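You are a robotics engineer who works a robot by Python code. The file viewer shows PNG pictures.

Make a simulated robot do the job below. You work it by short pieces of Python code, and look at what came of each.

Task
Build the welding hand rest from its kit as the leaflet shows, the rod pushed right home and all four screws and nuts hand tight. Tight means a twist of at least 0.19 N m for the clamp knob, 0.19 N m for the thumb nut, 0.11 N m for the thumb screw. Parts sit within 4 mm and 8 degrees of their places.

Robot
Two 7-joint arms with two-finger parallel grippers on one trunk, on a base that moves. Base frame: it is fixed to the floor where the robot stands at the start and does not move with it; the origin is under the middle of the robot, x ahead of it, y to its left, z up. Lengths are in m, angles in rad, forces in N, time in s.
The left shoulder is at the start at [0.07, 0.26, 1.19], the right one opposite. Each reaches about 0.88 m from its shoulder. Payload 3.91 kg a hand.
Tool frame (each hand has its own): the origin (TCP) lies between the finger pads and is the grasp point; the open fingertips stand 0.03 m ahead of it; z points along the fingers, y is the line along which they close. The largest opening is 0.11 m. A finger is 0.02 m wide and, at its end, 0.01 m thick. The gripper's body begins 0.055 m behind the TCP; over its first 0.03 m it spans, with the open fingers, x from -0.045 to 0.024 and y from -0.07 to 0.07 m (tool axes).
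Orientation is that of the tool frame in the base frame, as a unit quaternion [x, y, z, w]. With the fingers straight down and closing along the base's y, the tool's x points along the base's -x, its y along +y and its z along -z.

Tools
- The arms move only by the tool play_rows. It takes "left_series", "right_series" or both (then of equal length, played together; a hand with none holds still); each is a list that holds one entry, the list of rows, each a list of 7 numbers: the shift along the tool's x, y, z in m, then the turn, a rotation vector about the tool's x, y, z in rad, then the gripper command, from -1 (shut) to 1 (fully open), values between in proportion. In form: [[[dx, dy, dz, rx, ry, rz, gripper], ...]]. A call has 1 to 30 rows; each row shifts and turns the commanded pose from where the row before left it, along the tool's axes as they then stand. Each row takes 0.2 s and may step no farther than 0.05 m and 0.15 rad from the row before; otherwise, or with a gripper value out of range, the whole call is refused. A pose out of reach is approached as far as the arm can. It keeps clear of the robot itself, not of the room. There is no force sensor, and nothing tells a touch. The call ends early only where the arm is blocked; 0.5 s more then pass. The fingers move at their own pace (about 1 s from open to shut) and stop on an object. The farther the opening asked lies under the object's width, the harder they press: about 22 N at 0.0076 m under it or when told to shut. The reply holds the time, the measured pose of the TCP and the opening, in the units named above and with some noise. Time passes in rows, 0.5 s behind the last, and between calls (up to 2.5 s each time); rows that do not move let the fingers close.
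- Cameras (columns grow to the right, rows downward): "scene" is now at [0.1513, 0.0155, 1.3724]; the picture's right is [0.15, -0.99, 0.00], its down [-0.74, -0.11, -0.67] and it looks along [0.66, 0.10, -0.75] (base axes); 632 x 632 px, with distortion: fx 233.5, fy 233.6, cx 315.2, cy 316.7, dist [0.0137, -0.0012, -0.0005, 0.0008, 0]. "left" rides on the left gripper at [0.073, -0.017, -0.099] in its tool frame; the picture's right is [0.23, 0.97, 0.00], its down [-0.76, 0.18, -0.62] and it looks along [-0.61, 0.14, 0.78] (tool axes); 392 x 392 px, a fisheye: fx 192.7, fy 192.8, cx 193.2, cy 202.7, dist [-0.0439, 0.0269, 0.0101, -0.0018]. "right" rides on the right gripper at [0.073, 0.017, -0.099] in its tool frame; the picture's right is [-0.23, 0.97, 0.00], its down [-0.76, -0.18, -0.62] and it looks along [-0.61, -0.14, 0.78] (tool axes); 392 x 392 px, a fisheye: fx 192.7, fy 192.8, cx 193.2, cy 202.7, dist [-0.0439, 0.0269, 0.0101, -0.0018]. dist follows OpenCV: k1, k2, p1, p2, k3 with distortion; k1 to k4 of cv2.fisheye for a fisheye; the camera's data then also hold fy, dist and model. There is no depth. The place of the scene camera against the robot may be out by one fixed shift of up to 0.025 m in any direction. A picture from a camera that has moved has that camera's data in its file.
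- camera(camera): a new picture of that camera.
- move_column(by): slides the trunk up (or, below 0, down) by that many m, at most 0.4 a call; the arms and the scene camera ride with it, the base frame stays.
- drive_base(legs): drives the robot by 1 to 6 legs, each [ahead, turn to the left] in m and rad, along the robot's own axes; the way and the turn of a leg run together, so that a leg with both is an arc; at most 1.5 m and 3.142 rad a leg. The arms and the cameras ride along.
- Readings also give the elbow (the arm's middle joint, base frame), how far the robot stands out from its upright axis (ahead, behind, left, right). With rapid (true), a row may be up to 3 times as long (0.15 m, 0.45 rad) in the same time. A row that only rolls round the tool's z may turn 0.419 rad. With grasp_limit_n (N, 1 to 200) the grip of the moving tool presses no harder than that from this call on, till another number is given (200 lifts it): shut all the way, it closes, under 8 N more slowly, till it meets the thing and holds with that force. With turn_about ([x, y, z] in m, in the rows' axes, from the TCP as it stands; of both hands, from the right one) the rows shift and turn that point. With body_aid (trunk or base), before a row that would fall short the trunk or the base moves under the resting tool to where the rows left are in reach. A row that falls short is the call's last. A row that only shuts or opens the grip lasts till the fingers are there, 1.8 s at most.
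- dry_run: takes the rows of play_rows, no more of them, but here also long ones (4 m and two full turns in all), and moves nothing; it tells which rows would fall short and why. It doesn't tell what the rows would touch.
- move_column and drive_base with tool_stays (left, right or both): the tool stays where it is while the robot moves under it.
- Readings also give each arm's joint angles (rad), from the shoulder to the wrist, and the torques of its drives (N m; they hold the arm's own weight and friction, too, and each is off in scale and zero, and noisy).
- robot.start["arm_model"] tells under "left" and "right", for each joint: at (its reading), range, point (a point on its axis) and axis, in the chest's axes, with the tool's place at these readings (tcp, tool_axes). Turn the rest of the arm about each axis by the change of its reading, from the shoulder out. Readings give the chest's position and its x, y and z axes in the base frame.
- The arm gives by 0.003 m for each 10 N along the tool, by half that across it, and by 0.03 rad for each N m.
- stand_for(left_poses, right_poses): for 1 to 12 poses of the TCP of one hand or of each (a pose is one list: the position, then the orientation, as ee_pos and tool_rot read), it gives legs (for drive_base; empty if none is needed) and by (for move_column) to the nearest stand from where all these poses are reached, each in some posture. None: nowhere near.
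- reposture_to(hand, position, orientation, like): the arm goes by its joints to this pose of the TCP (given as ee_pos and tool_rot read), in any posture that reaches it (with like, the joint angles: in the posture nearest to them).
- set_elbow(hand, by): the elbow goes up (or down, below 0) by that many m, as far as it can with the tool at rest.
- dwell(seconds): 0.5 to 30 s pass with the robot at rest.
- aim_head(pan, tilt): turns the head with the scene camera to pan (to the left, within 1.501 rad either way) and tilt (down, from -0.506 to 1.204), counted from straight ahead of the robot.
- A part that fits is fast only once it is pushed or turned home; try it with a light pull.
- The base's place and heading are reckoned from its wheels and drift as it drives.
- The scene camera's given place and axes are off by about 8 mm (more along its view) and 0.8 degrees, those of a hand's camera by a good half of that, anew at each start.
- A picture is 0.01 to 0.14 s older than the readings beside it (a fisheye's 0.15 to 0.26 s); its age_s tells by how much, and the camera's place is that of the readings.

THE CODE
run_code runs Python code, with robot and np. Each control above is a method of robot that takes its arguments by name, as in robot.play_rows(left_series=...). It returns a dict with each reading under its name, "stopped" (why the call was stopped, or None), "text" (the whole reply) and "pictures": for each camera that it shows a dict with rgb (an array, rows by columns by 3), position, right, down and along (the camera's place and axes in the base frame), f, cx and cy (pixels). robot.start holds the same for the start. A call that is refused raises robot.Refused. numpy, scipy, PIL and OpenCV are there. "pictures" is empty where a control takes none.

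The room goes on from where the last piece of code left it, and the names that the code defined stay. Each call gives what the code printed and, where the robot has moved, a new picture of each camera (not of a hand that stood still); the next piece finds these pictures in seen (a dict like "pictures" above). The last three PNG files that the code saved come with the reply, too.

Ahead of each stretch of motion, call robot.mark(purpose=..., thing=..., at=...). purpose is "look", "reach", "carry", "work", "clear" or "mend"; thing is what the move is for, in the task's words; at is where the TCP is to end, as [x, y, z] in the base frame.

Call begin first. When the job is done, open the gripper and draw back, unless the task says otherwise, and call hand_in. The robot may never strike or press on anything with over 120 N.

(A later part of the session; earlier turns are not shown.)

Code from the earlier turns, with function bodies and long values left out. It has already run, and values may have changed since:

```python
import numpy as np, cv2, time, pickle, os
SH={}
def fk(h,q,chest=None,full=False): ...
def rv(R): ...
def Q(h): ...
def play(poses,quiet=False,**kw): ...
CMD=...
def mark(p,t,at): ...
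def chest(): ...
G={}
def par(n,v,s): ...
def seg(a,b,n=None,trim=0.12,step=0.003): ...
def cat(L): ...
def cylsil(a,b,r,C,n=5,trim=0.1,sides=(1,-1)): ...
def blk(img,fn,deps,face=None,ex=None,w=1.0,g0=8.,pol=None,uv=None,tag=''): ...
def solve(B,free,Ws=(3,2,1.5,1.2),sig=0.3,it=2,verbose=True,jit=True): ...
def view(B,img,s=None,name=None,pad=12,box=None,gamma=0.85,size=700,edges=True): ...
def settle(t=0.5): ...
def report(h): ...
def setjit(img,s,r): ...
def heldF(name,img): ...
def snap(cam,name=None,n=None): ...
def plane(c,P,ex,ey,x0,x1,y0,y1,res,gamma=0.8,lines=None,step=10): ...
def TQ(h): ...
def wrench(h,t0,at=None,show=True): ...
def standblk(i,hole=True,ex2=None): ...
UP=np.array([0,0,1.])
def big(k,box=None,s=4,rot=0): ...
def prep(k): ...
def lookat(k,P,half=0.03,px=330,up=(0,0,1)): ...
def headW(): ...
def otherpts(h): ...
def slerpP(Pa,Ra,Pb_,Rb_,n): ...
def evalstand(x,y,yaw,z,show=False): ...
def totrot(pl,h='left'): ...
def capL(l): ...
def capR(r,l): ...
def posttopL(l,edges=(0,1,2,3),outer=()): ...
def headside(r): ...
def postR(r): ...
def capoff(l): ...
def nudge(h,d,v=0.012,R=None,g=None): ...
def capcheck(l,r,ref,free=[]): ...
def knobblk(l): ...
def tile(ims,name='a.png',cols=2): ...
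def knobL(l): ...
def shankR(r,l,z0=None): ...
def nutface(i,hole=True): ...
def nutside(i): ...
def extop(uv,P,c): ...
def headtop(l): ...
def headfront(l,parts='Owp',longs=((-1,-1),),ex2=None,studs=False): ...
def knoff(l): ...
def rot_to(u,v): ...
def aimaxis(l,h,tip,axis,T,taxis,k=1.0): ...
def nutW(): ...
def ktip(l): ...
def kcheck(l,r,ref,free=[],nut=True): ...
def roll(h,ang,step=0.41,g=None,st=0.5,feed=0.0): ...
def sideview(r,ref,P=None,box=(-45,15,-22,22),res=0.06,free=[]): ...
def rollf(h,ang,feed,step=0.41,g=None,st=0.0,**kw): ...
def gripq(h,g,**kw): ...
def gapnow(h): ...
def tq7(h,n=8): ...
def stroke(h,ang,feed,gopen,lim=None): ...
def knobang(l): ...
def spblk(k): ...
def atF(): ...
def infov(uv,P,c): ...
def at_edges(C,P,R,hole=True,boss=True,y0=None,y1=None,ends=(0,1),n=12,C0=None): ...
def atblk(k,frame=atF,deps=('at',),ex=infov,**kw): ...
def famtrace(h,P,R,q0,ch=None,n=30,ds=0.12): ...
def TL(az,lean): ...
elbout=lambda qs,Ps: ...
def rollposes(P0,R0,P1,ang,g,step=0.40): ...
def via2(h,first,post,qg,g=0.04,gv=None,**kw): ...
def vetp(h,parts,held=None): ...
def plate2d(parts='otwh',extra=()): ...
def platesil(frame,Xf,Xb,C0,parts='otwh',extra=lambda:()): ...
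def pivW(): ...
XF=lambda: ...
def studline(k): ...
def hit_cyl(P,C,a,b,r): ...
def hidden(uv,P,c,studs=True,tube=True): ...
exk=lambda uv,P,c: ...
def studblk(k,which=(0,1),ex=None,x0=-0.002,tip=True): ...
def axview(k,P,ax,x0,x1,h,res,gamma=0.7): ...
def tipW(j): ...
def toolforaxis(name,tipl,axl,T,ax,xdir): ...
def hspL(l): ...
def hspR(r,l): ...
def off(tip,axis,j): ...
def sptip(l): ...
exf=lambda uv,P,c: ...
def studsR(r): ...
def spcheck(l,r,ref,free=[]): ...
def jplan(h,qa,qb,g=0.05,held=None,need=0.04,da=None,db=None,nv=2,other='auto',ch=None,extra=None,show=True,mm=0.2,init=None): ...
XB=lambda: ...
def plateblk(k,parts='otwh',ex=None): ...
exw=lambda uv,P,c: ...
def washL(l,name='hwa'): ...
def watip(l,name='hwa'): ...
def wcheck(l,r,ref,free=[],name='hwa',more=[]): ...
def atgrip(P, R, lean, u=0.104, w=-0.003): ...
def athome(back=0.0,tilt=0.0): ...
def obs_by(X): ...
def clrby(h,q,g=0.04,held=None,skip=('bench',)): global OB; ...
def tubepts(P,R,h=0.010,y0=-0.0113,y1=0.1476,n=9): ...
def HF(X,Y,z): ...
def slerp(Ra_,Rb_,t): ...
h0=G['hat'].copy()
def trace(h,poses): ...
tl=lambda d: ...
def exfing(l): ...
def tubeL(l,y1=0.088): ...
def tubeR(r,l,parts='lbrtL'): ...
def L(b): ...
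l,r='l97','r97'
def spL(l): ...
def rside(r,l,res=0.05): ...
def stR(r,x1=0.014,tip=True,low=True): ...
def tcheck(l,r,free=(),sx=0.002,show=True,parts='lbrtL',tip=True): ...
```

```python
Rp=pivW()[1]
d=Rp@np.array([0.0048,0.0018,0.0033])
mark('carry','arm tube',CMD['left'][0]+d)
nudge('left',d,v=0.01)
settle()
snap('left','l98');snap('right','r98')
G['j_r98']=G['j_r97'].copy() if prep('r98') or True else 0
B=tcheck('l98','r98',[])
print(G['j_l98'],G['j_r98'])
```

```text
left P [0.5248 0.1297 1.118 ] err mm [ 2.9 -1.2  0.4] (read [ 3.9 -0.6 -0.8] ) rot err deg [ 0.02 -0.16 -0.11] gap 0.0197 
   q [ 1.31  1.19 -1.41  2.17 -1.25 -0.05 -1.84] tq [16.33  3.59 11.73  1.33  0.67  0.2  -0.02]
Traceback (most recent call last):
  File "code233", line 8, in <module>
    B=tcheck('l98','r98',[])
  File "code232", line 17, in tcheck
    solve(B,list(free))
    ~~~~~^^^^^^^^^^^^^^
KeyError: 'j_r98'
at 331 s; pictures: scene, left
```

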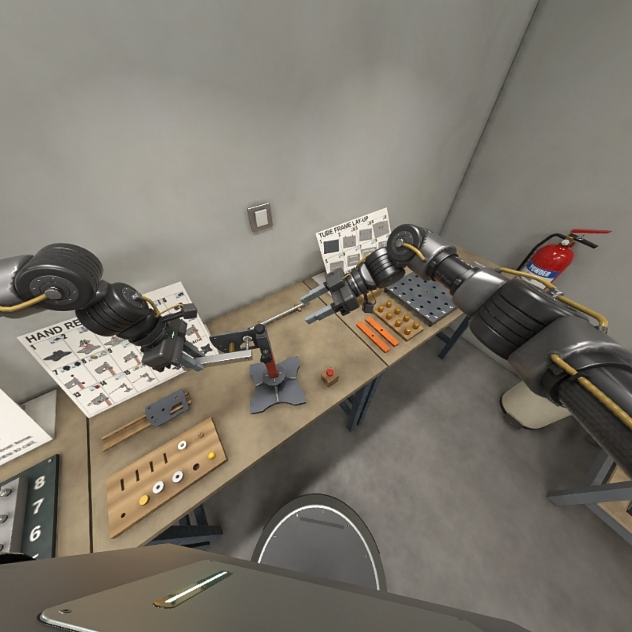

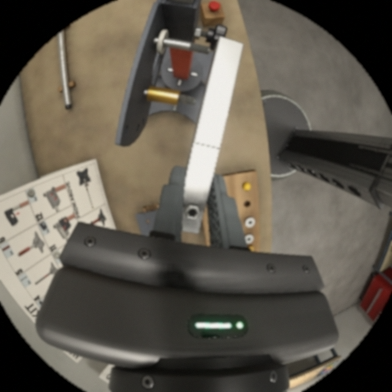

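```python
del G['j_r98']
def samecam(r,ref):
    # start the jitter of r so that its camera sits where that of ref was fitted
    setjit(r,0.003,0.003); blk(r,lambda c:seg(np.zeros(3),UP*0.01,n=2),())
    prep(r); prep(ref)
    G['j_'+r]=G['j_'+ref].copy()
    G['j_'+r][:3]+=SH[ref]['cam0']['position']-SH[r]['cam0']['position'] if 'position' in SH[r]['cam0'] else 0
print(SH['r97']['cam0'].keys(), SH['r97']['nom'].keys())
samecam('r98','r97')
B=tcheck('l98','r98',[])
print(G['j_l98'],G['j_r98'])
```

```text
dict_keys(['position', 'right', 'down', 'along']) dict_keys(['position', 'right', 'down', 'along'])
  l98 tube 35/35 0.20 | sp 11/12 0.71 | stud 17/19 0.51
  r98 tube 36/38 0.32 | st 14/14 0.24
at stud tip (a,b,z) [-4.07  0.66 -0.13] tilt b,z [-0.15  0.25]
tilt about the stud [ 3.4106 -0.2527 -0.1423]
[-0.001  -0.0001 -0.0003 -0.0004  0.0007 -0.0001] [-0.0015 -0.0018  0.0007 -0.0013 -0.      0.0003]
at 331 s; pictures: a.png
```

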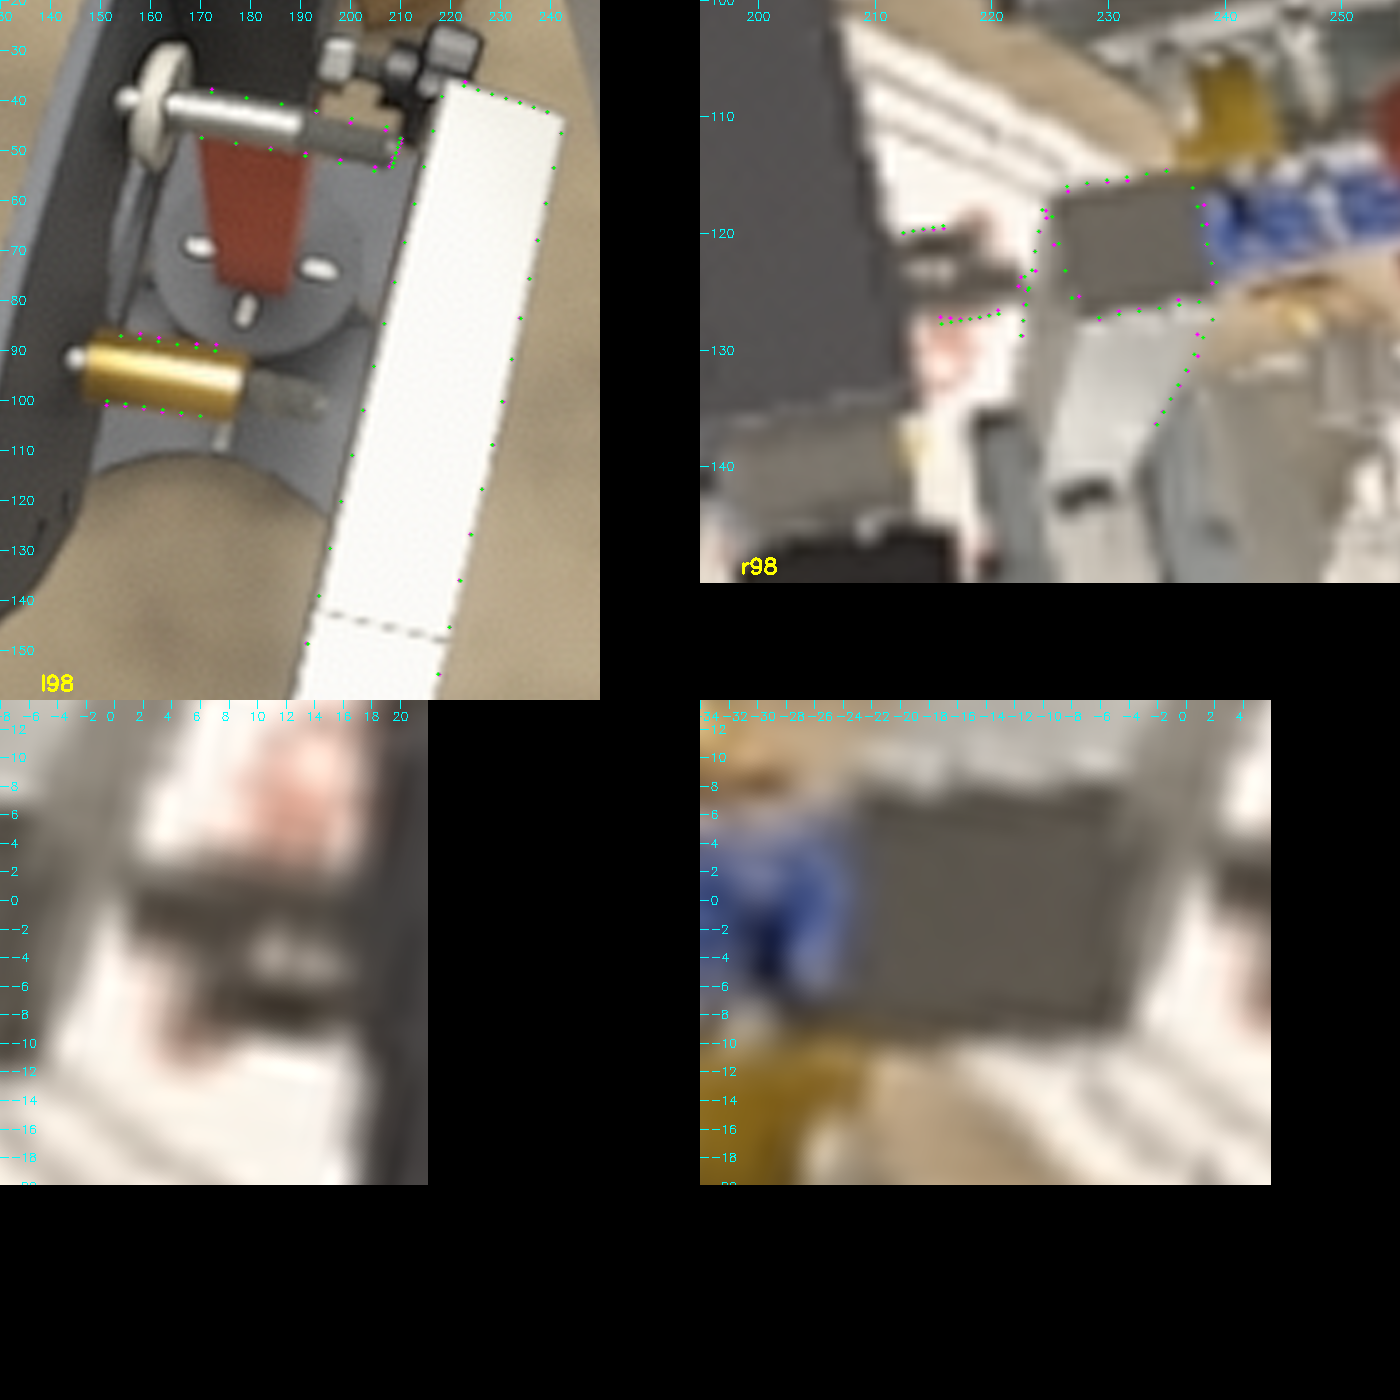

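```python
t0=TQ('left')
d=Rp@np.array([0.009,-0.0005,0.0])
mark('carry','arm tube',CMD['left'][0]+d)
nudge('left',d,v=0.008)
settle()
wrench('left',t0,at=tipW(0)[0])
snap('left','l99');snap('right','r99')
samecam('r99','r98')
B=tcheck('l99','r99',[],tip=False,parts='lbtL')
```

```text
left P [0.5333 0.1287 1.1181] err mm [ 2.4 -0.7  0.6] (read [ 3.3 -1.1 -0.6] ) rot err deg [ 0.13 -0.16 -0.15] gap 0.0197 
   q [ 1.31  1.18 -1.41  2.14 -1.26 -0.04 -1.86] tq [15.99  3.63 11.84  1.29  0.7   0.25 -0.03]
   push N [-0.2  0.3  0.7] Nm [-0.01 -0.   -0.01] dtq [ 0.28  0.29  0.07  0.08  0.04  0.06 -0.03]
  l99 tube 35/35 0.31 | sp 12/12 0.69 | stud 8/12 0.68
  r99 tube 34/34 0.42 | st 12/12 0.15
at stud tip (a,b,z) [ 5.11 -0.21  0.11] tilt b,z [-0.07  0.27]
tilt about the stud [ 3.5208 -0.2701 -0.0609]
at 333 s; pictures: scene, left, a.png
```

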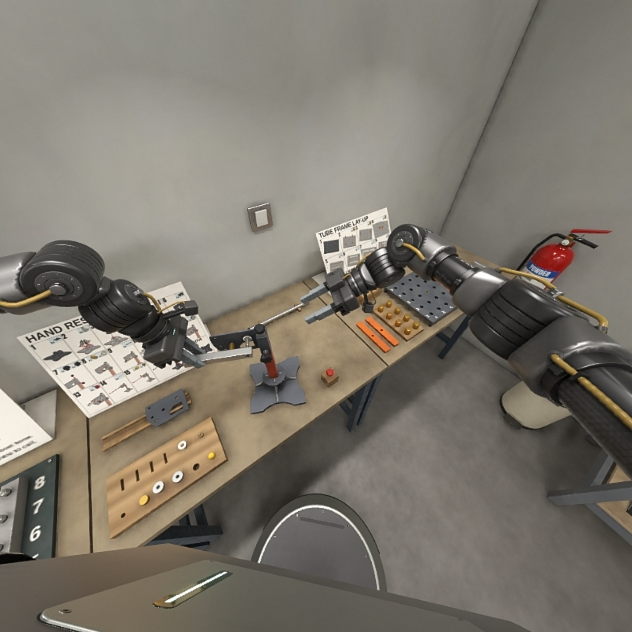

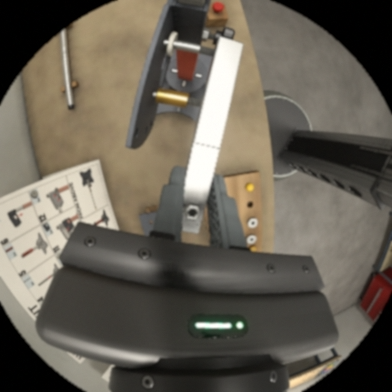

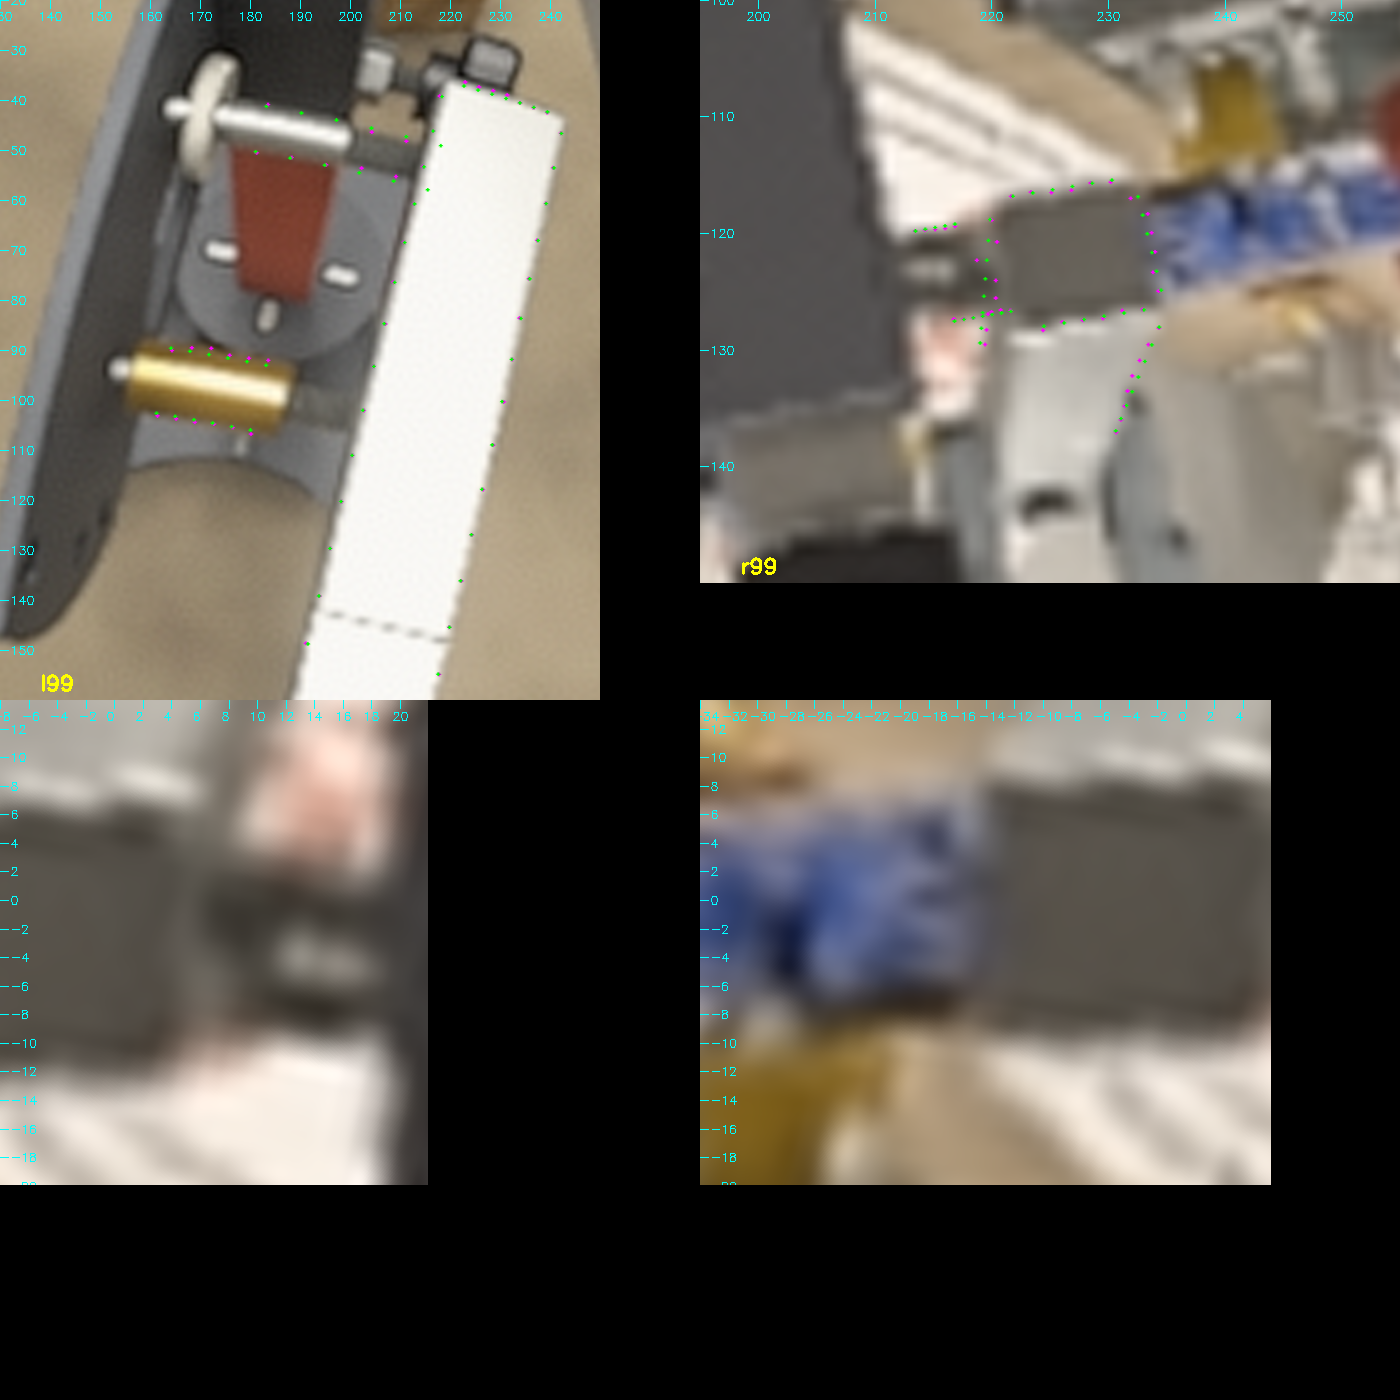

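```python
t0=TQ('left')
d=Rp@np.array([0.019,0.0001,0.0])
mark('carry','arm tube',CMD['left'][0]+d)
nudge('left',d,v=0.014)
w=wrench('left',t0,at=tipW(0)[0])
print(w)
snap('left','l100');snap('right','r100')
tile([big('l100',(130,10,270,170),6),lookat('r100',tipW(0)[0],0.045,700)])
```

```text
left P [0.5489 0.1291 1.1189] err mm [-0.9  1.5  1.4] (read [ 0.1 -1.1  0.3] ) rot err deg [ 0.08  0.09 -1.03] gap 0.0197 
   q [ 1.32  1.16 -1.4   2.06 -1.27 -0.01 -1.93] tq [18.86  3.86 13.49 -0.66  0.98 -0.48  0.28]
   push N [3.7 2.4 3.9] Nm [ 0.02  0.04 -0.02] dtq [ 2.52  0.26  1.96 -1.98  0.32 -0.7   0.34]
[ 3.7324  2.3896  3.8535  0.0216  0.0412 -0.0181]
at 334 s; pictures: scene, left, a.png
```

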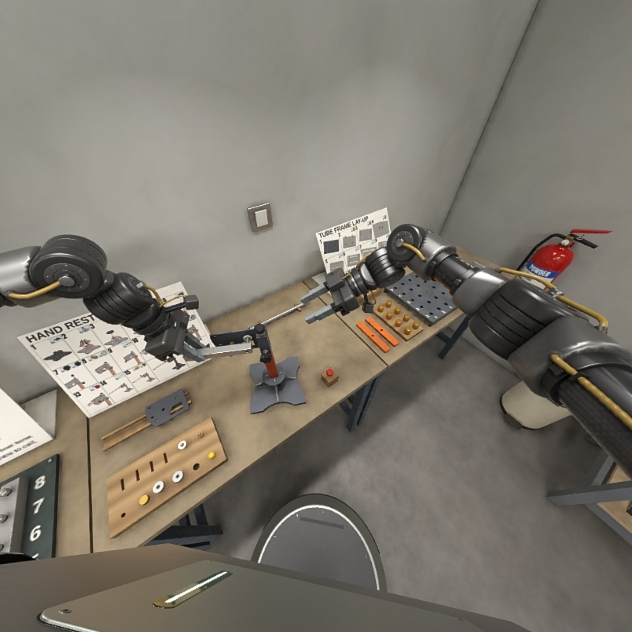

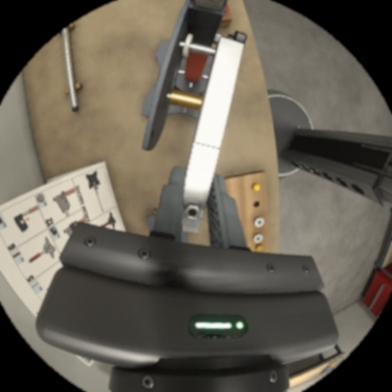

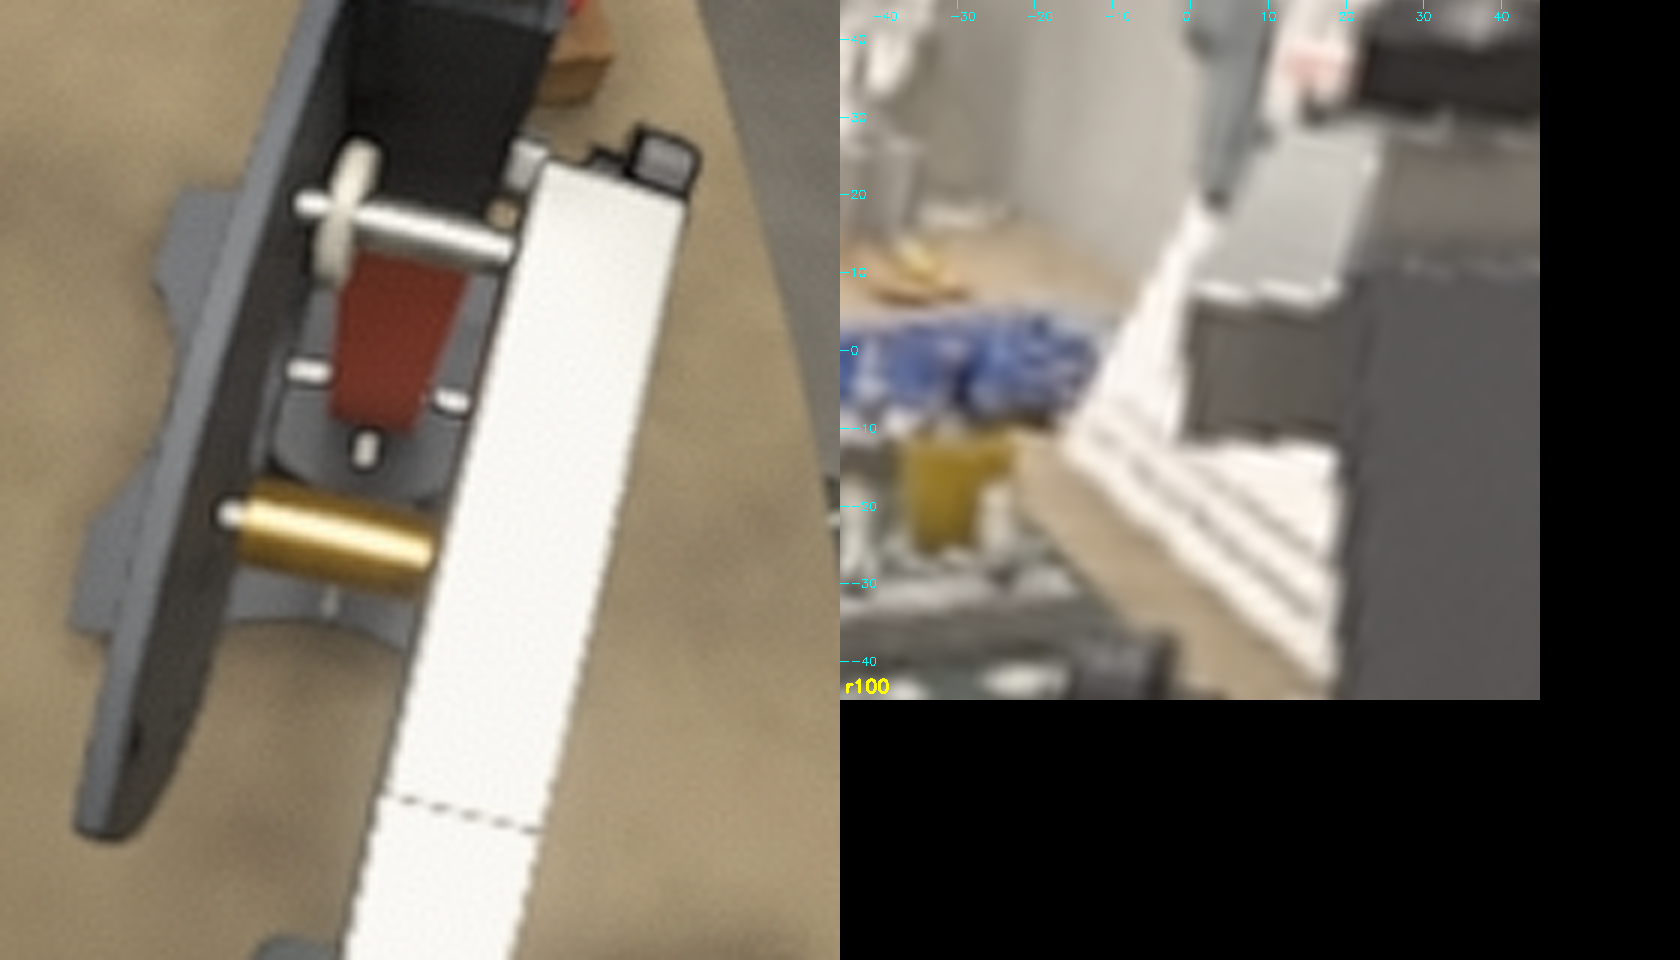

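```python
def jac_at(h,q,Pt):
    ch=chest(); P0,R0=fk(h,q,ch)[:2]; loc=R0.T@(Pt-P0); J=np.zeros((6,7))
    for i in range(7):
        dq=q.copy(); dq[i]+=1e-5; P1,R1=fk(h,dq,ch)[:2]
        J[:3,i]=((P1+R1@loc)-Pt)/1e-5; J[3:,i]=rv(R1@R0.T)/1e-5
    return J
q=Q('left'); J=jac_at('left',q,tipW(0)[0]+Rp[:,0]*0.002)
dt=TQ('left')-t0
print(np.round(J[:3],3)); print(dt)
Wt=1/np.array([0.5,0.3,0.4,0.3,0.08,0.08,0.03])
F=np.linalg.lstsq(J[:3].T*Wt[:,None],dt*Wt,rcond=None)[0]; print('F',F,'res',dt-J[:3].T@F)
settle()
snap('left','l101');snap('right','r101'); report('left')
dt=TQ('left')-t0; F=np.linalg.lstsq(J[:3].T*Wt[:,None],dt*Wt,rcond=None)[0]; print('F',F,'res',dt-J[:3].T@F)
hw0=G['hw'].copy(); hat1=G['hat'].copy()
samecam('r101','r99'); setjit('l101',0.003,0.003)
l,r='l101','r101'
B=[tubeL(l),tubeR(r,l,'lbt'),spL(l)]+L(headside(r))+standblk(r,hole=False)
solve(B,['hat','hw'])
print(G['hw']-hw0,G['hat']-hat1)
P,R=heldF('hat',l); off(P+R[:,0]*G['atS'][0],R[:,0],0)
tile([view(B,l,box=(130,20,250,160),size=900),view(B,r,box=(175,70,255,150),size=900)])
```

```text
[[ 0.279  0.206  0.218 -0.427  0.069 -0.262  0.086]
 [-0.227  0.333 -0.295 -0.168 -0.362 -0.127 -0.102]
 [ 0.214 -0.195  0.188 -0.141 -0.004 -0.122 -0.188]]
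[ 2.52  0.26  1.96 -1.98  0.32 -0.7   0.34]
F [ 3.3755 -0.5491  0.0693] res [ 1.4387 -0.2405  1.0499 -0.6196 -0.1118  0.122   0.0081]
left P [0.549  0.1291 1.1189] err mm [-0.8  1.5  1.4] (read [ 0.2 -1.1  0.3] ) rot err deg [ 0.06  0.1  -1.06] gap 0.0197 
   q [ 1.32  1.16 -1.4   2.06 -1.26 -0.01 -1.93] tq [18.87  3.77 13.21 -0.75  0.95 -0.53  0.31]
F [ 3.5323 -0.4422 -0.0672] res [ 1.4585 -0.4251  0.7929 -0.6438 -0.1145  0.11    0.0099]
hat        [103.54   1.07  63.7   -1.82  -3.64   3.87] +- [ 0.23  0.21  0.87 13.74 13.4   5.7 ]
hw         [ 555.62  -32.55 1026.39   -3.04    5.63   -3.99] +- [ 0.45  0.75  0.4  10.98  4.85 10.15]
  l101 tube 35/35 0.22 | sp 12/12 0.67
  r101 tube 18/18 0.17 |  23/24 0.27 | plate 22/56 0.21 | collar 21/28 0.23
[ 0.0003 -0.0003  0.0011  0.0123  0.0022 -0.0029] [-0.      0.0004 -0.0014 -0.0037  0.0046  0.0025]
at stud tip (a,b,z) [17.43  0.28 -2.73] tilt b,z [-1.18 -0.  ]
at 335 s; pictures: scene, a.png
```

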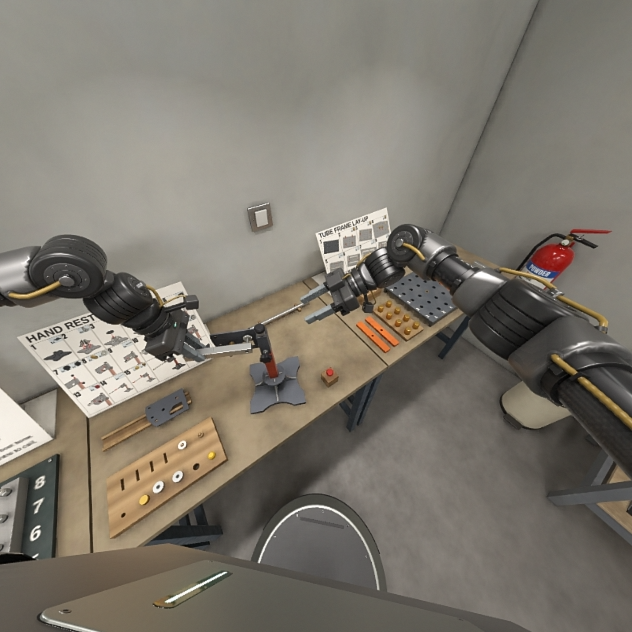

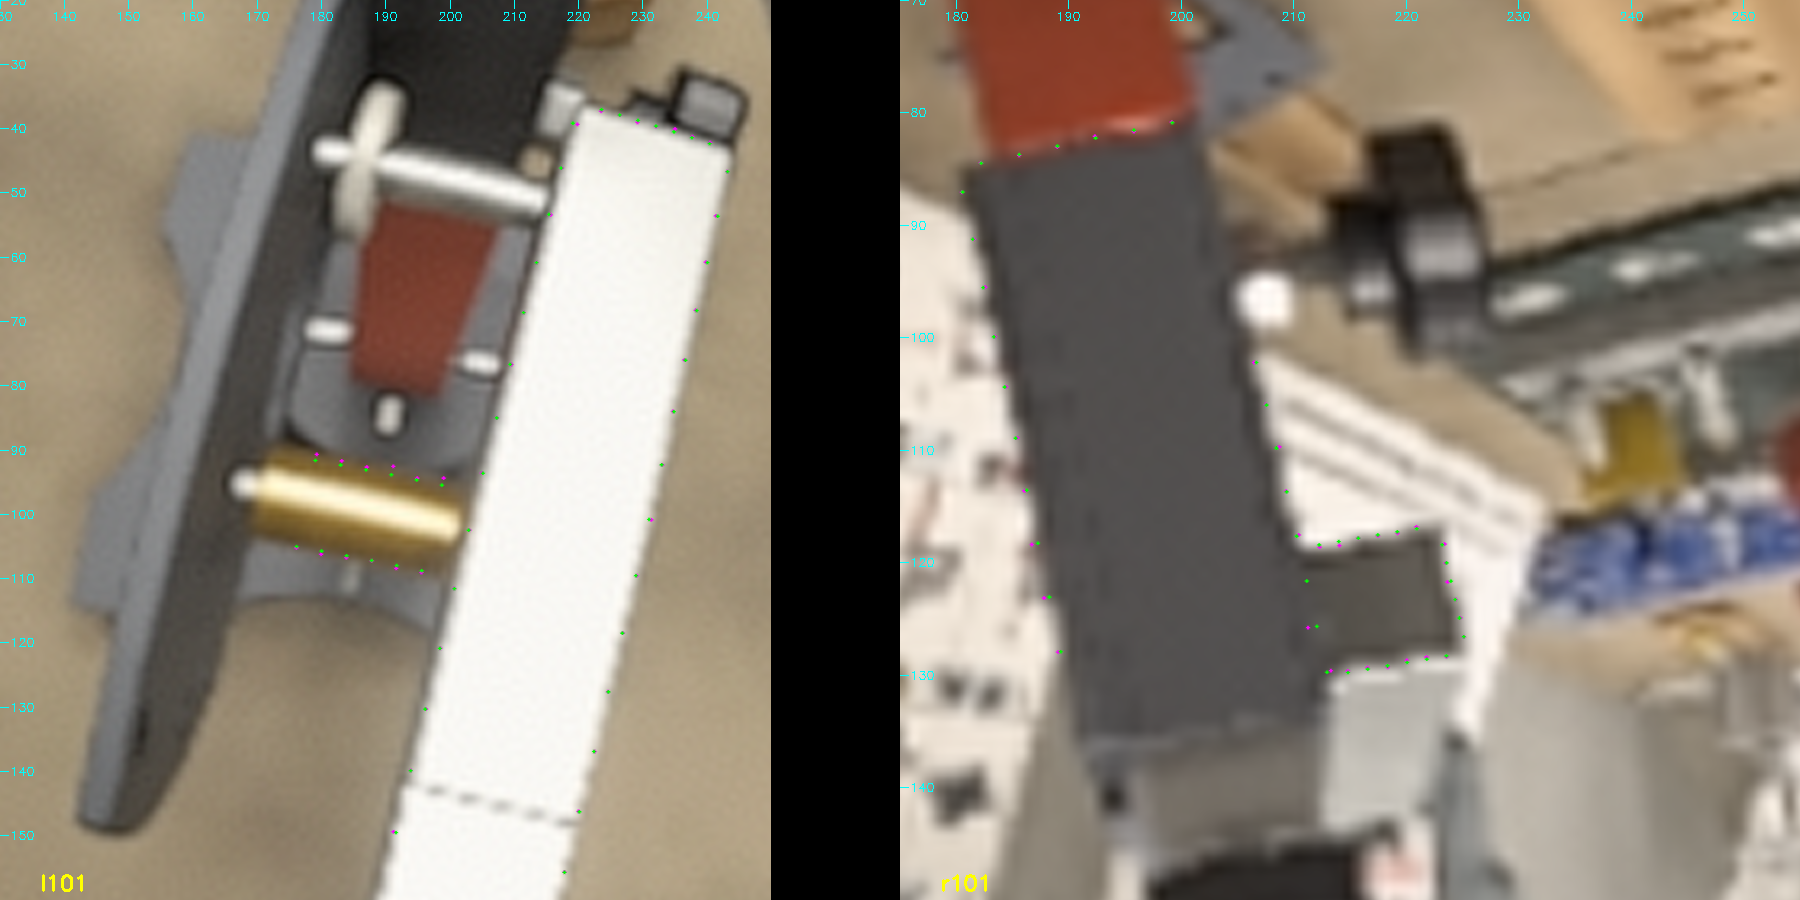

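```python
G['hw']=hw0.copy(); G['hat']=hat1.copy()
for l,r,parts in (('l98','r98','lbt'),('l99','r99','lbt'),('l100','r100','lbt'),('l101','r101','lbt')):
    if 'j_'+r not in G: samecam(r,'r99')
    setjit(l,0.003,0.003)
    G['hw']=hw0.copy(); G['hat']=hat1.copy()
    B=[tubeR(r,l,parts)]+L(headside(r))
    solve(B,[],verbose=False)
    P,R=heldF('hat',l); off(P+R[:,0]*G['atS'][0],R[:,0],0)
ims=[]
t,a=tipW(0)
for l,r in (('l99','r99'),('l101','r101')):
    ims.append(plane(SH[r],t-Rp[:,1]*0.0113,Rp[:,0],Rp[:,2],-20,45,-20,20,0.07,gamma=0.8,step=2))
for l,r in (('l99','r99'),('l101','r101')):
    P,R=heldF('hat',l)
    ims.append(plane(SH[l],P,R[:,0],-R[:,1],-15,50,-20,20,0.07,gamma=0.8,step=2))
tile(ims)
```

```text
at stud tip (a,b,z) [-4.73  2.15 -2.93] tilt b,z [-0.15  0.27]
at stud tip (a,b,z) [ 2.8   1.36 -2.74] tilt b,z [-0.11  0.28]
at stud tip (a,b,z) [17.49  1.87 -2.67] tilt b,z [-1.09 -0.02]
at stud tip (a,b,z) [17.45  1.38 -2.39] tilt b,z [-1.15  0.01]
at 335 s; pictures: a.png
```

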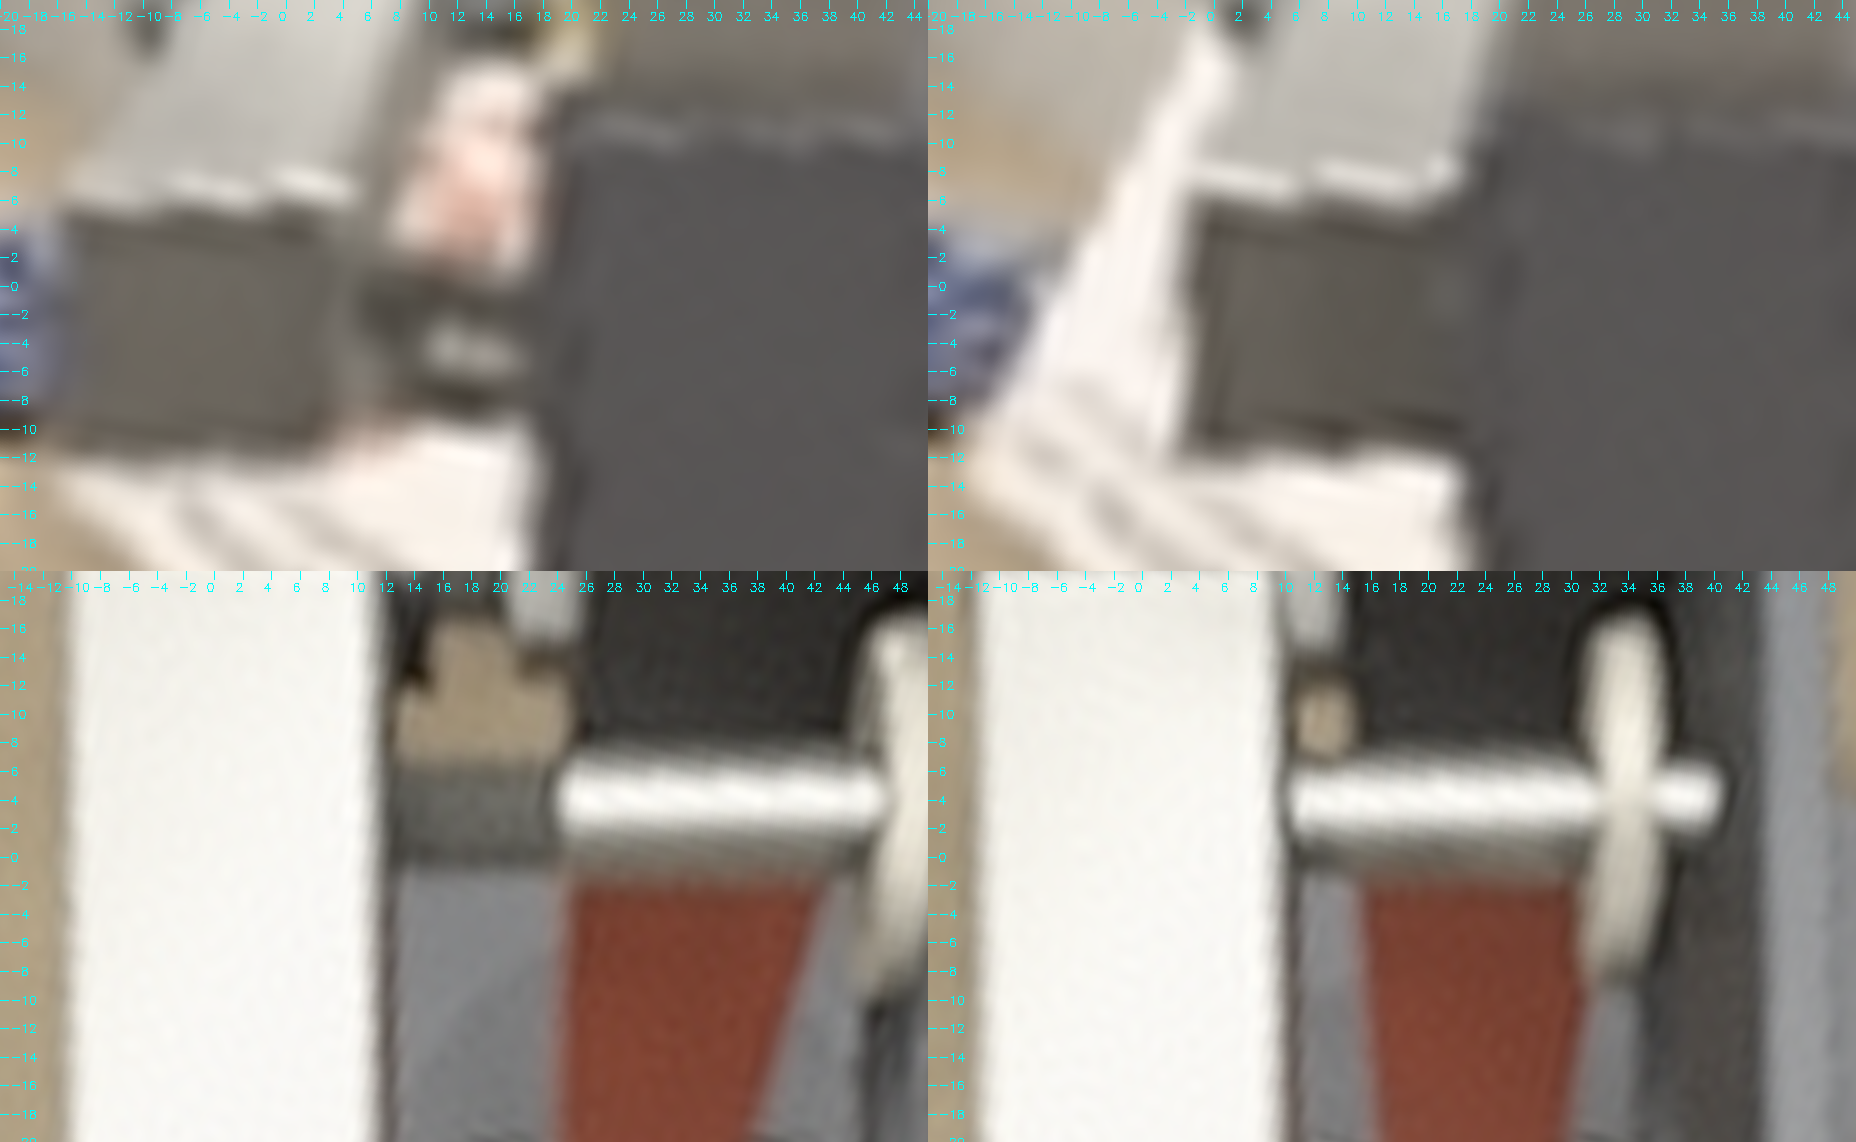

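```python
def Ftip(h,t0,Pt):
    J=jac_at(h,Q(h),Pt); dt=TQ(h)-t0
    Wt=1/np.array([0.7,0.4,0.5,0.35,0.08,0.08,0.03])
    F=np.linalg.lstsq(J[:3].T*Wt[:,None],dt*Wt,rcond=None)[0]
    print('   F (a,b,z)',np.round(F@Rp,2),'res',np.round(dt-J[:3].T@F,2)); return F@Rp
def rowsrel(h,ds,g=None,**kw):
    P,R,g0=CMD[h]; g=g0 if g is None else g
    return play({h:[(P+Rp@(np.array(d)*1e-3),R,g) for d in ds]},quiet=True,**kw)
mark('carry','arm tube',CMD['left'][0]+Rp@[-0.002,0,-0.0005])
rowsrel('left',[(-1,0,-0.3),(-2,0.3,-0.5),(-2,0.8,-0.5),(-2,1.2,-0.5),(-2,0.6,-0.5),(-2,0,-0.5),(-2,-0.6,-0.5),(-2,-1.2,-0.5),(-2,-0.6,-0.5),(-2,0,-0.5)])
report('left')
F=Ftip('left',t0,tipW(0)[0]+Rp[:,0]*0.01)
snap('left','l102');snap('right','r102')
tile([big('l102',(150,20,260,130),7),lookat('r102',tipW(0)[0],0.045,700)])
```

```text
left P [0.5475 0.1278 1.1156] err mm [-0.3  0.1 -1.4] (read [ 0.7 -1.  -0.7] ) rot err deg [-0.33 -0.1  -0.  ] gap 0.0197 
   q [ 1.31  1.17 -1.42  2.07 -1.24 -0.04 -1.92] tq [16.56  3.02 11.63  0.73  0.22  0.16 -0.04]
   F (a,b,z) [-0.03  1.17 -0.32] res [ 0.49 -1.11  0.44 -0.43 -0.07  0.03  0.01]
at 337 s; pictures: scene, a.png
```

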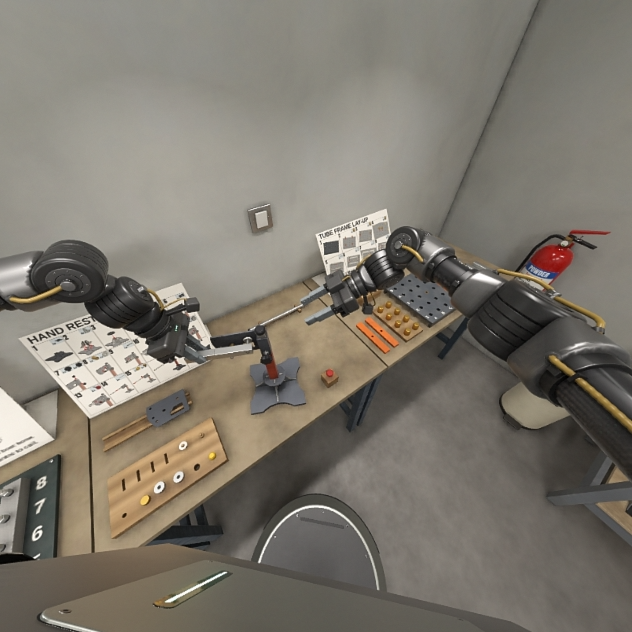

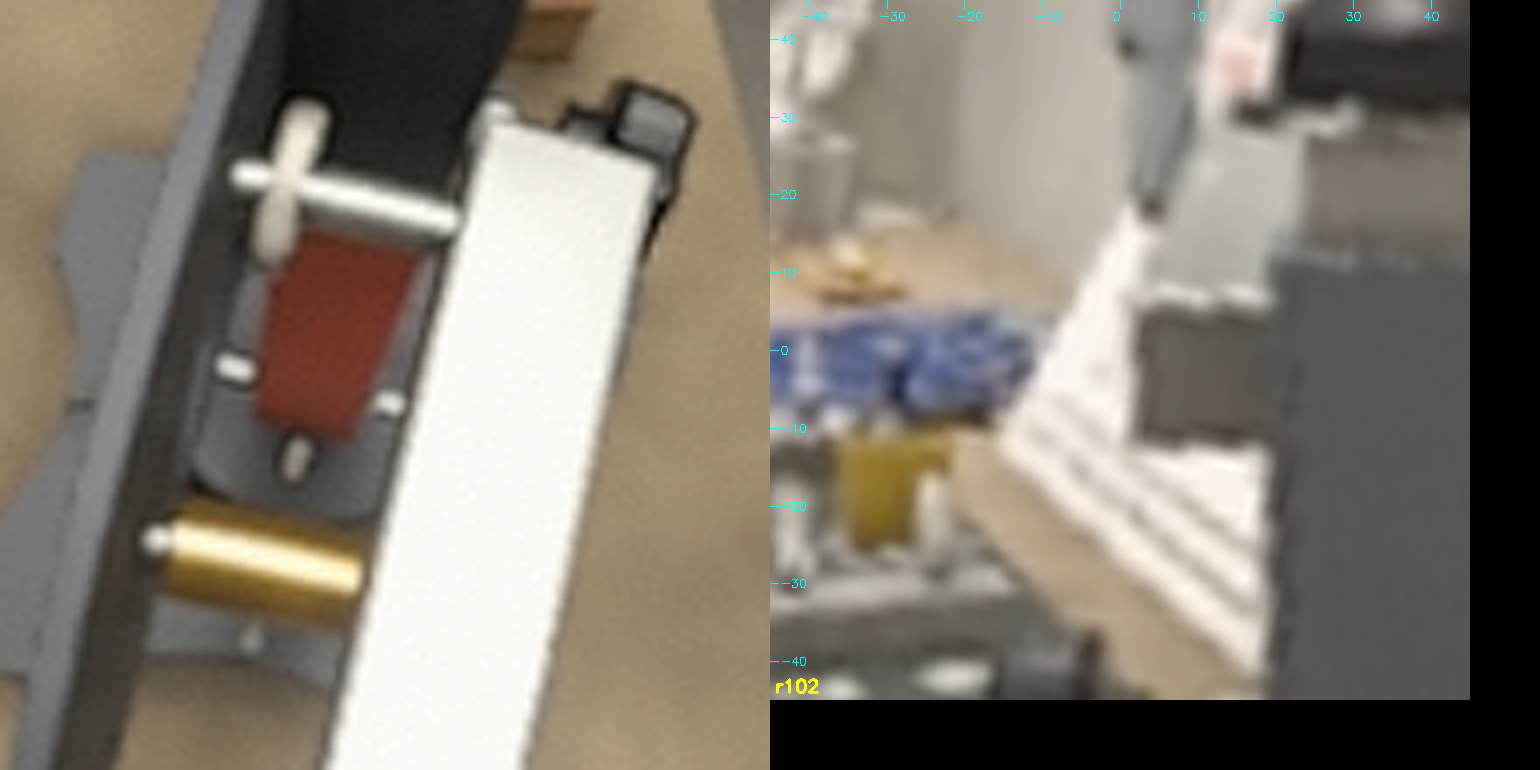

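```python
d=Rp@np.array([0.018,-0.0002,0.0])
mark('carry','arm tube',CMD['left'][0]+d)
nudge('left',d,v=0.014)
F=Ftip('left',t0,tipW(0)[0]+Rp[:,0]*0.03)
snap('left','l103');snap('right','r103')
tile([big('l103',(160,10,280,200),5),lookat('r103',tipW(0)[0],0.045,700)])
```

```text
left P [0.5659 0.125  1.1169] err mm [ 0.2 -0.7 -0. ] (read [ 0.5 -0.4 -0.4] ) rot err deg [-0.17 -0.08 -0.1 ] gap 0.0197 
   q [ 1.32  1.14 -1.42  2.   -1.25 -0.01 -1.97] tq [16.62  4.44 11.15  0.85  0.11  0.08 -0.01]
   F (a,b,z) [ 0.1   0.84 -1.88] res [ 1.11  0.4   0.46 -0.25 -0.04  0.03 -0.  ]
at 339 s; pictures: scene, left, a.png
```

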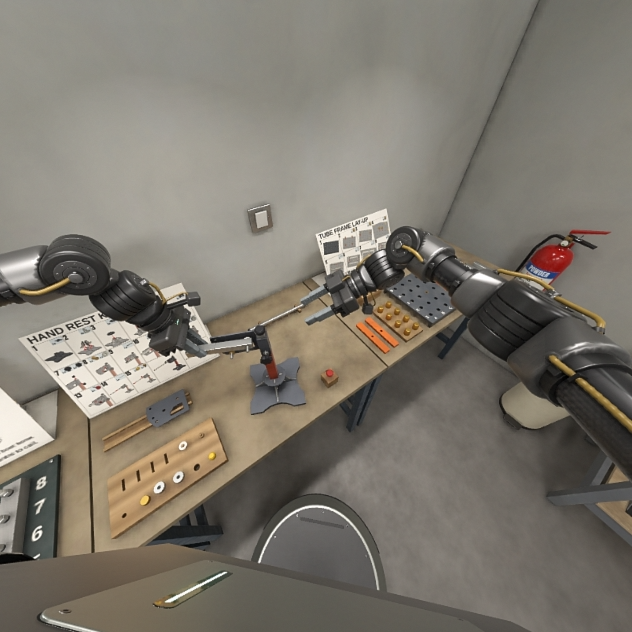

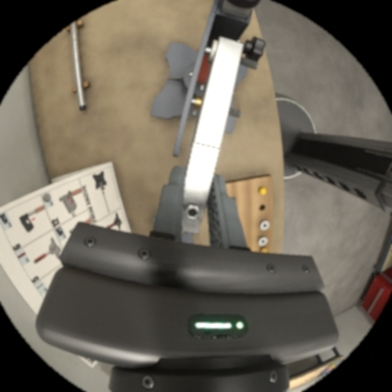

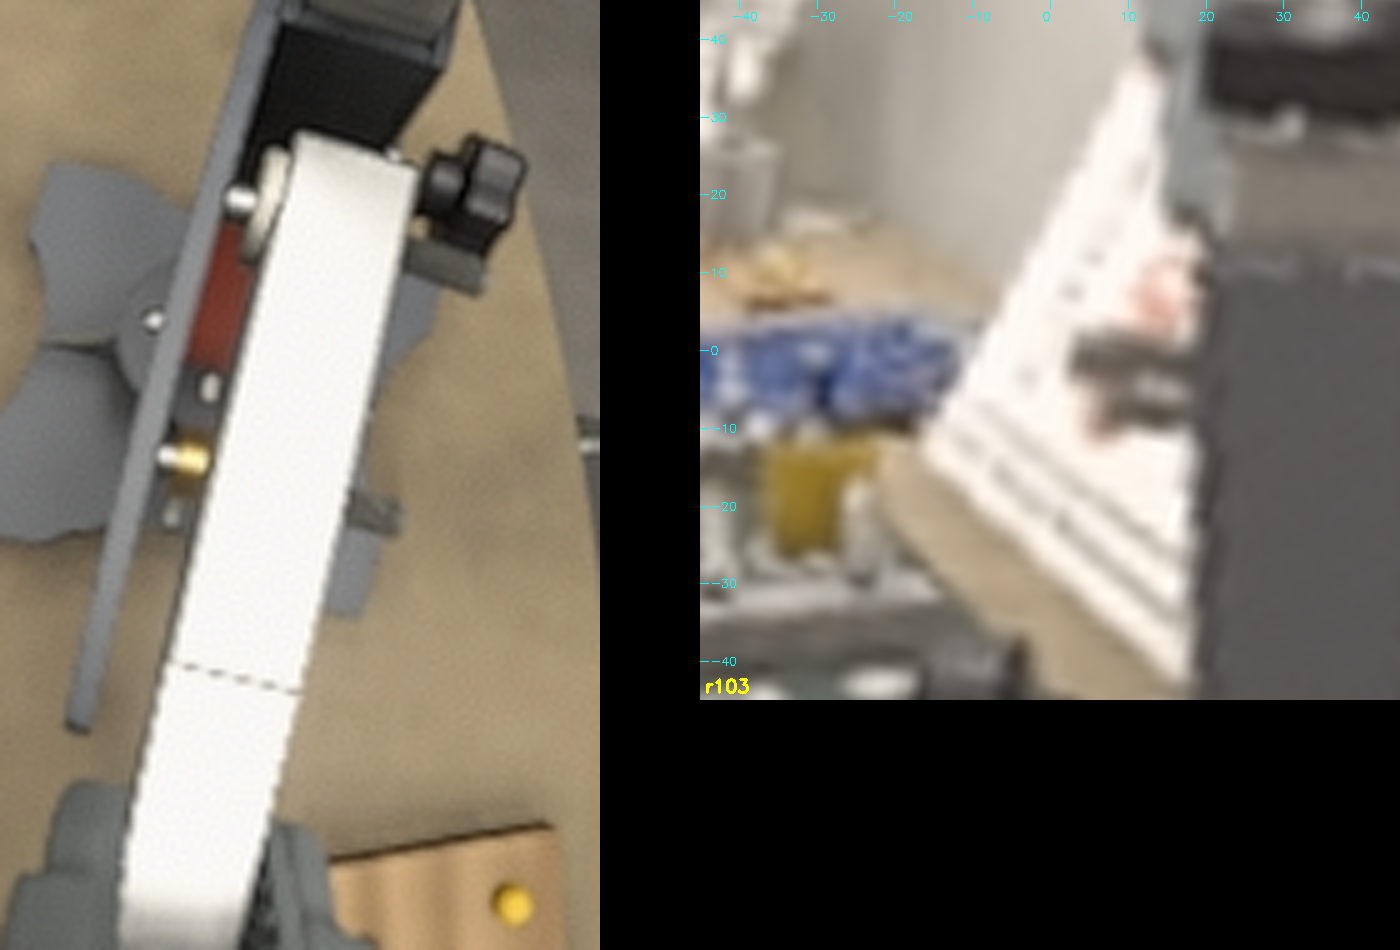

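```python
def ltop(l,zoff=0.0,box=(-40,30,-25,60),res=0.07):
    setjit(l,0.003,0.003); tubeL(l); prep(l)
    P,R=heldF('hat',l)
    return plane(SH[l],P+R[:,2]*zoff,R[:,0],R[:,1],*box,res,gamma=0.8,step=2)
tile([ltop('l103',0,(-40,30,-20,20)),ltop('l103',-0.0165,(-40,30,30,60)),ltop('l103',0.0242,(-20,30,-20,20))])
```

```text
at 339 s; pictures: a.png
```

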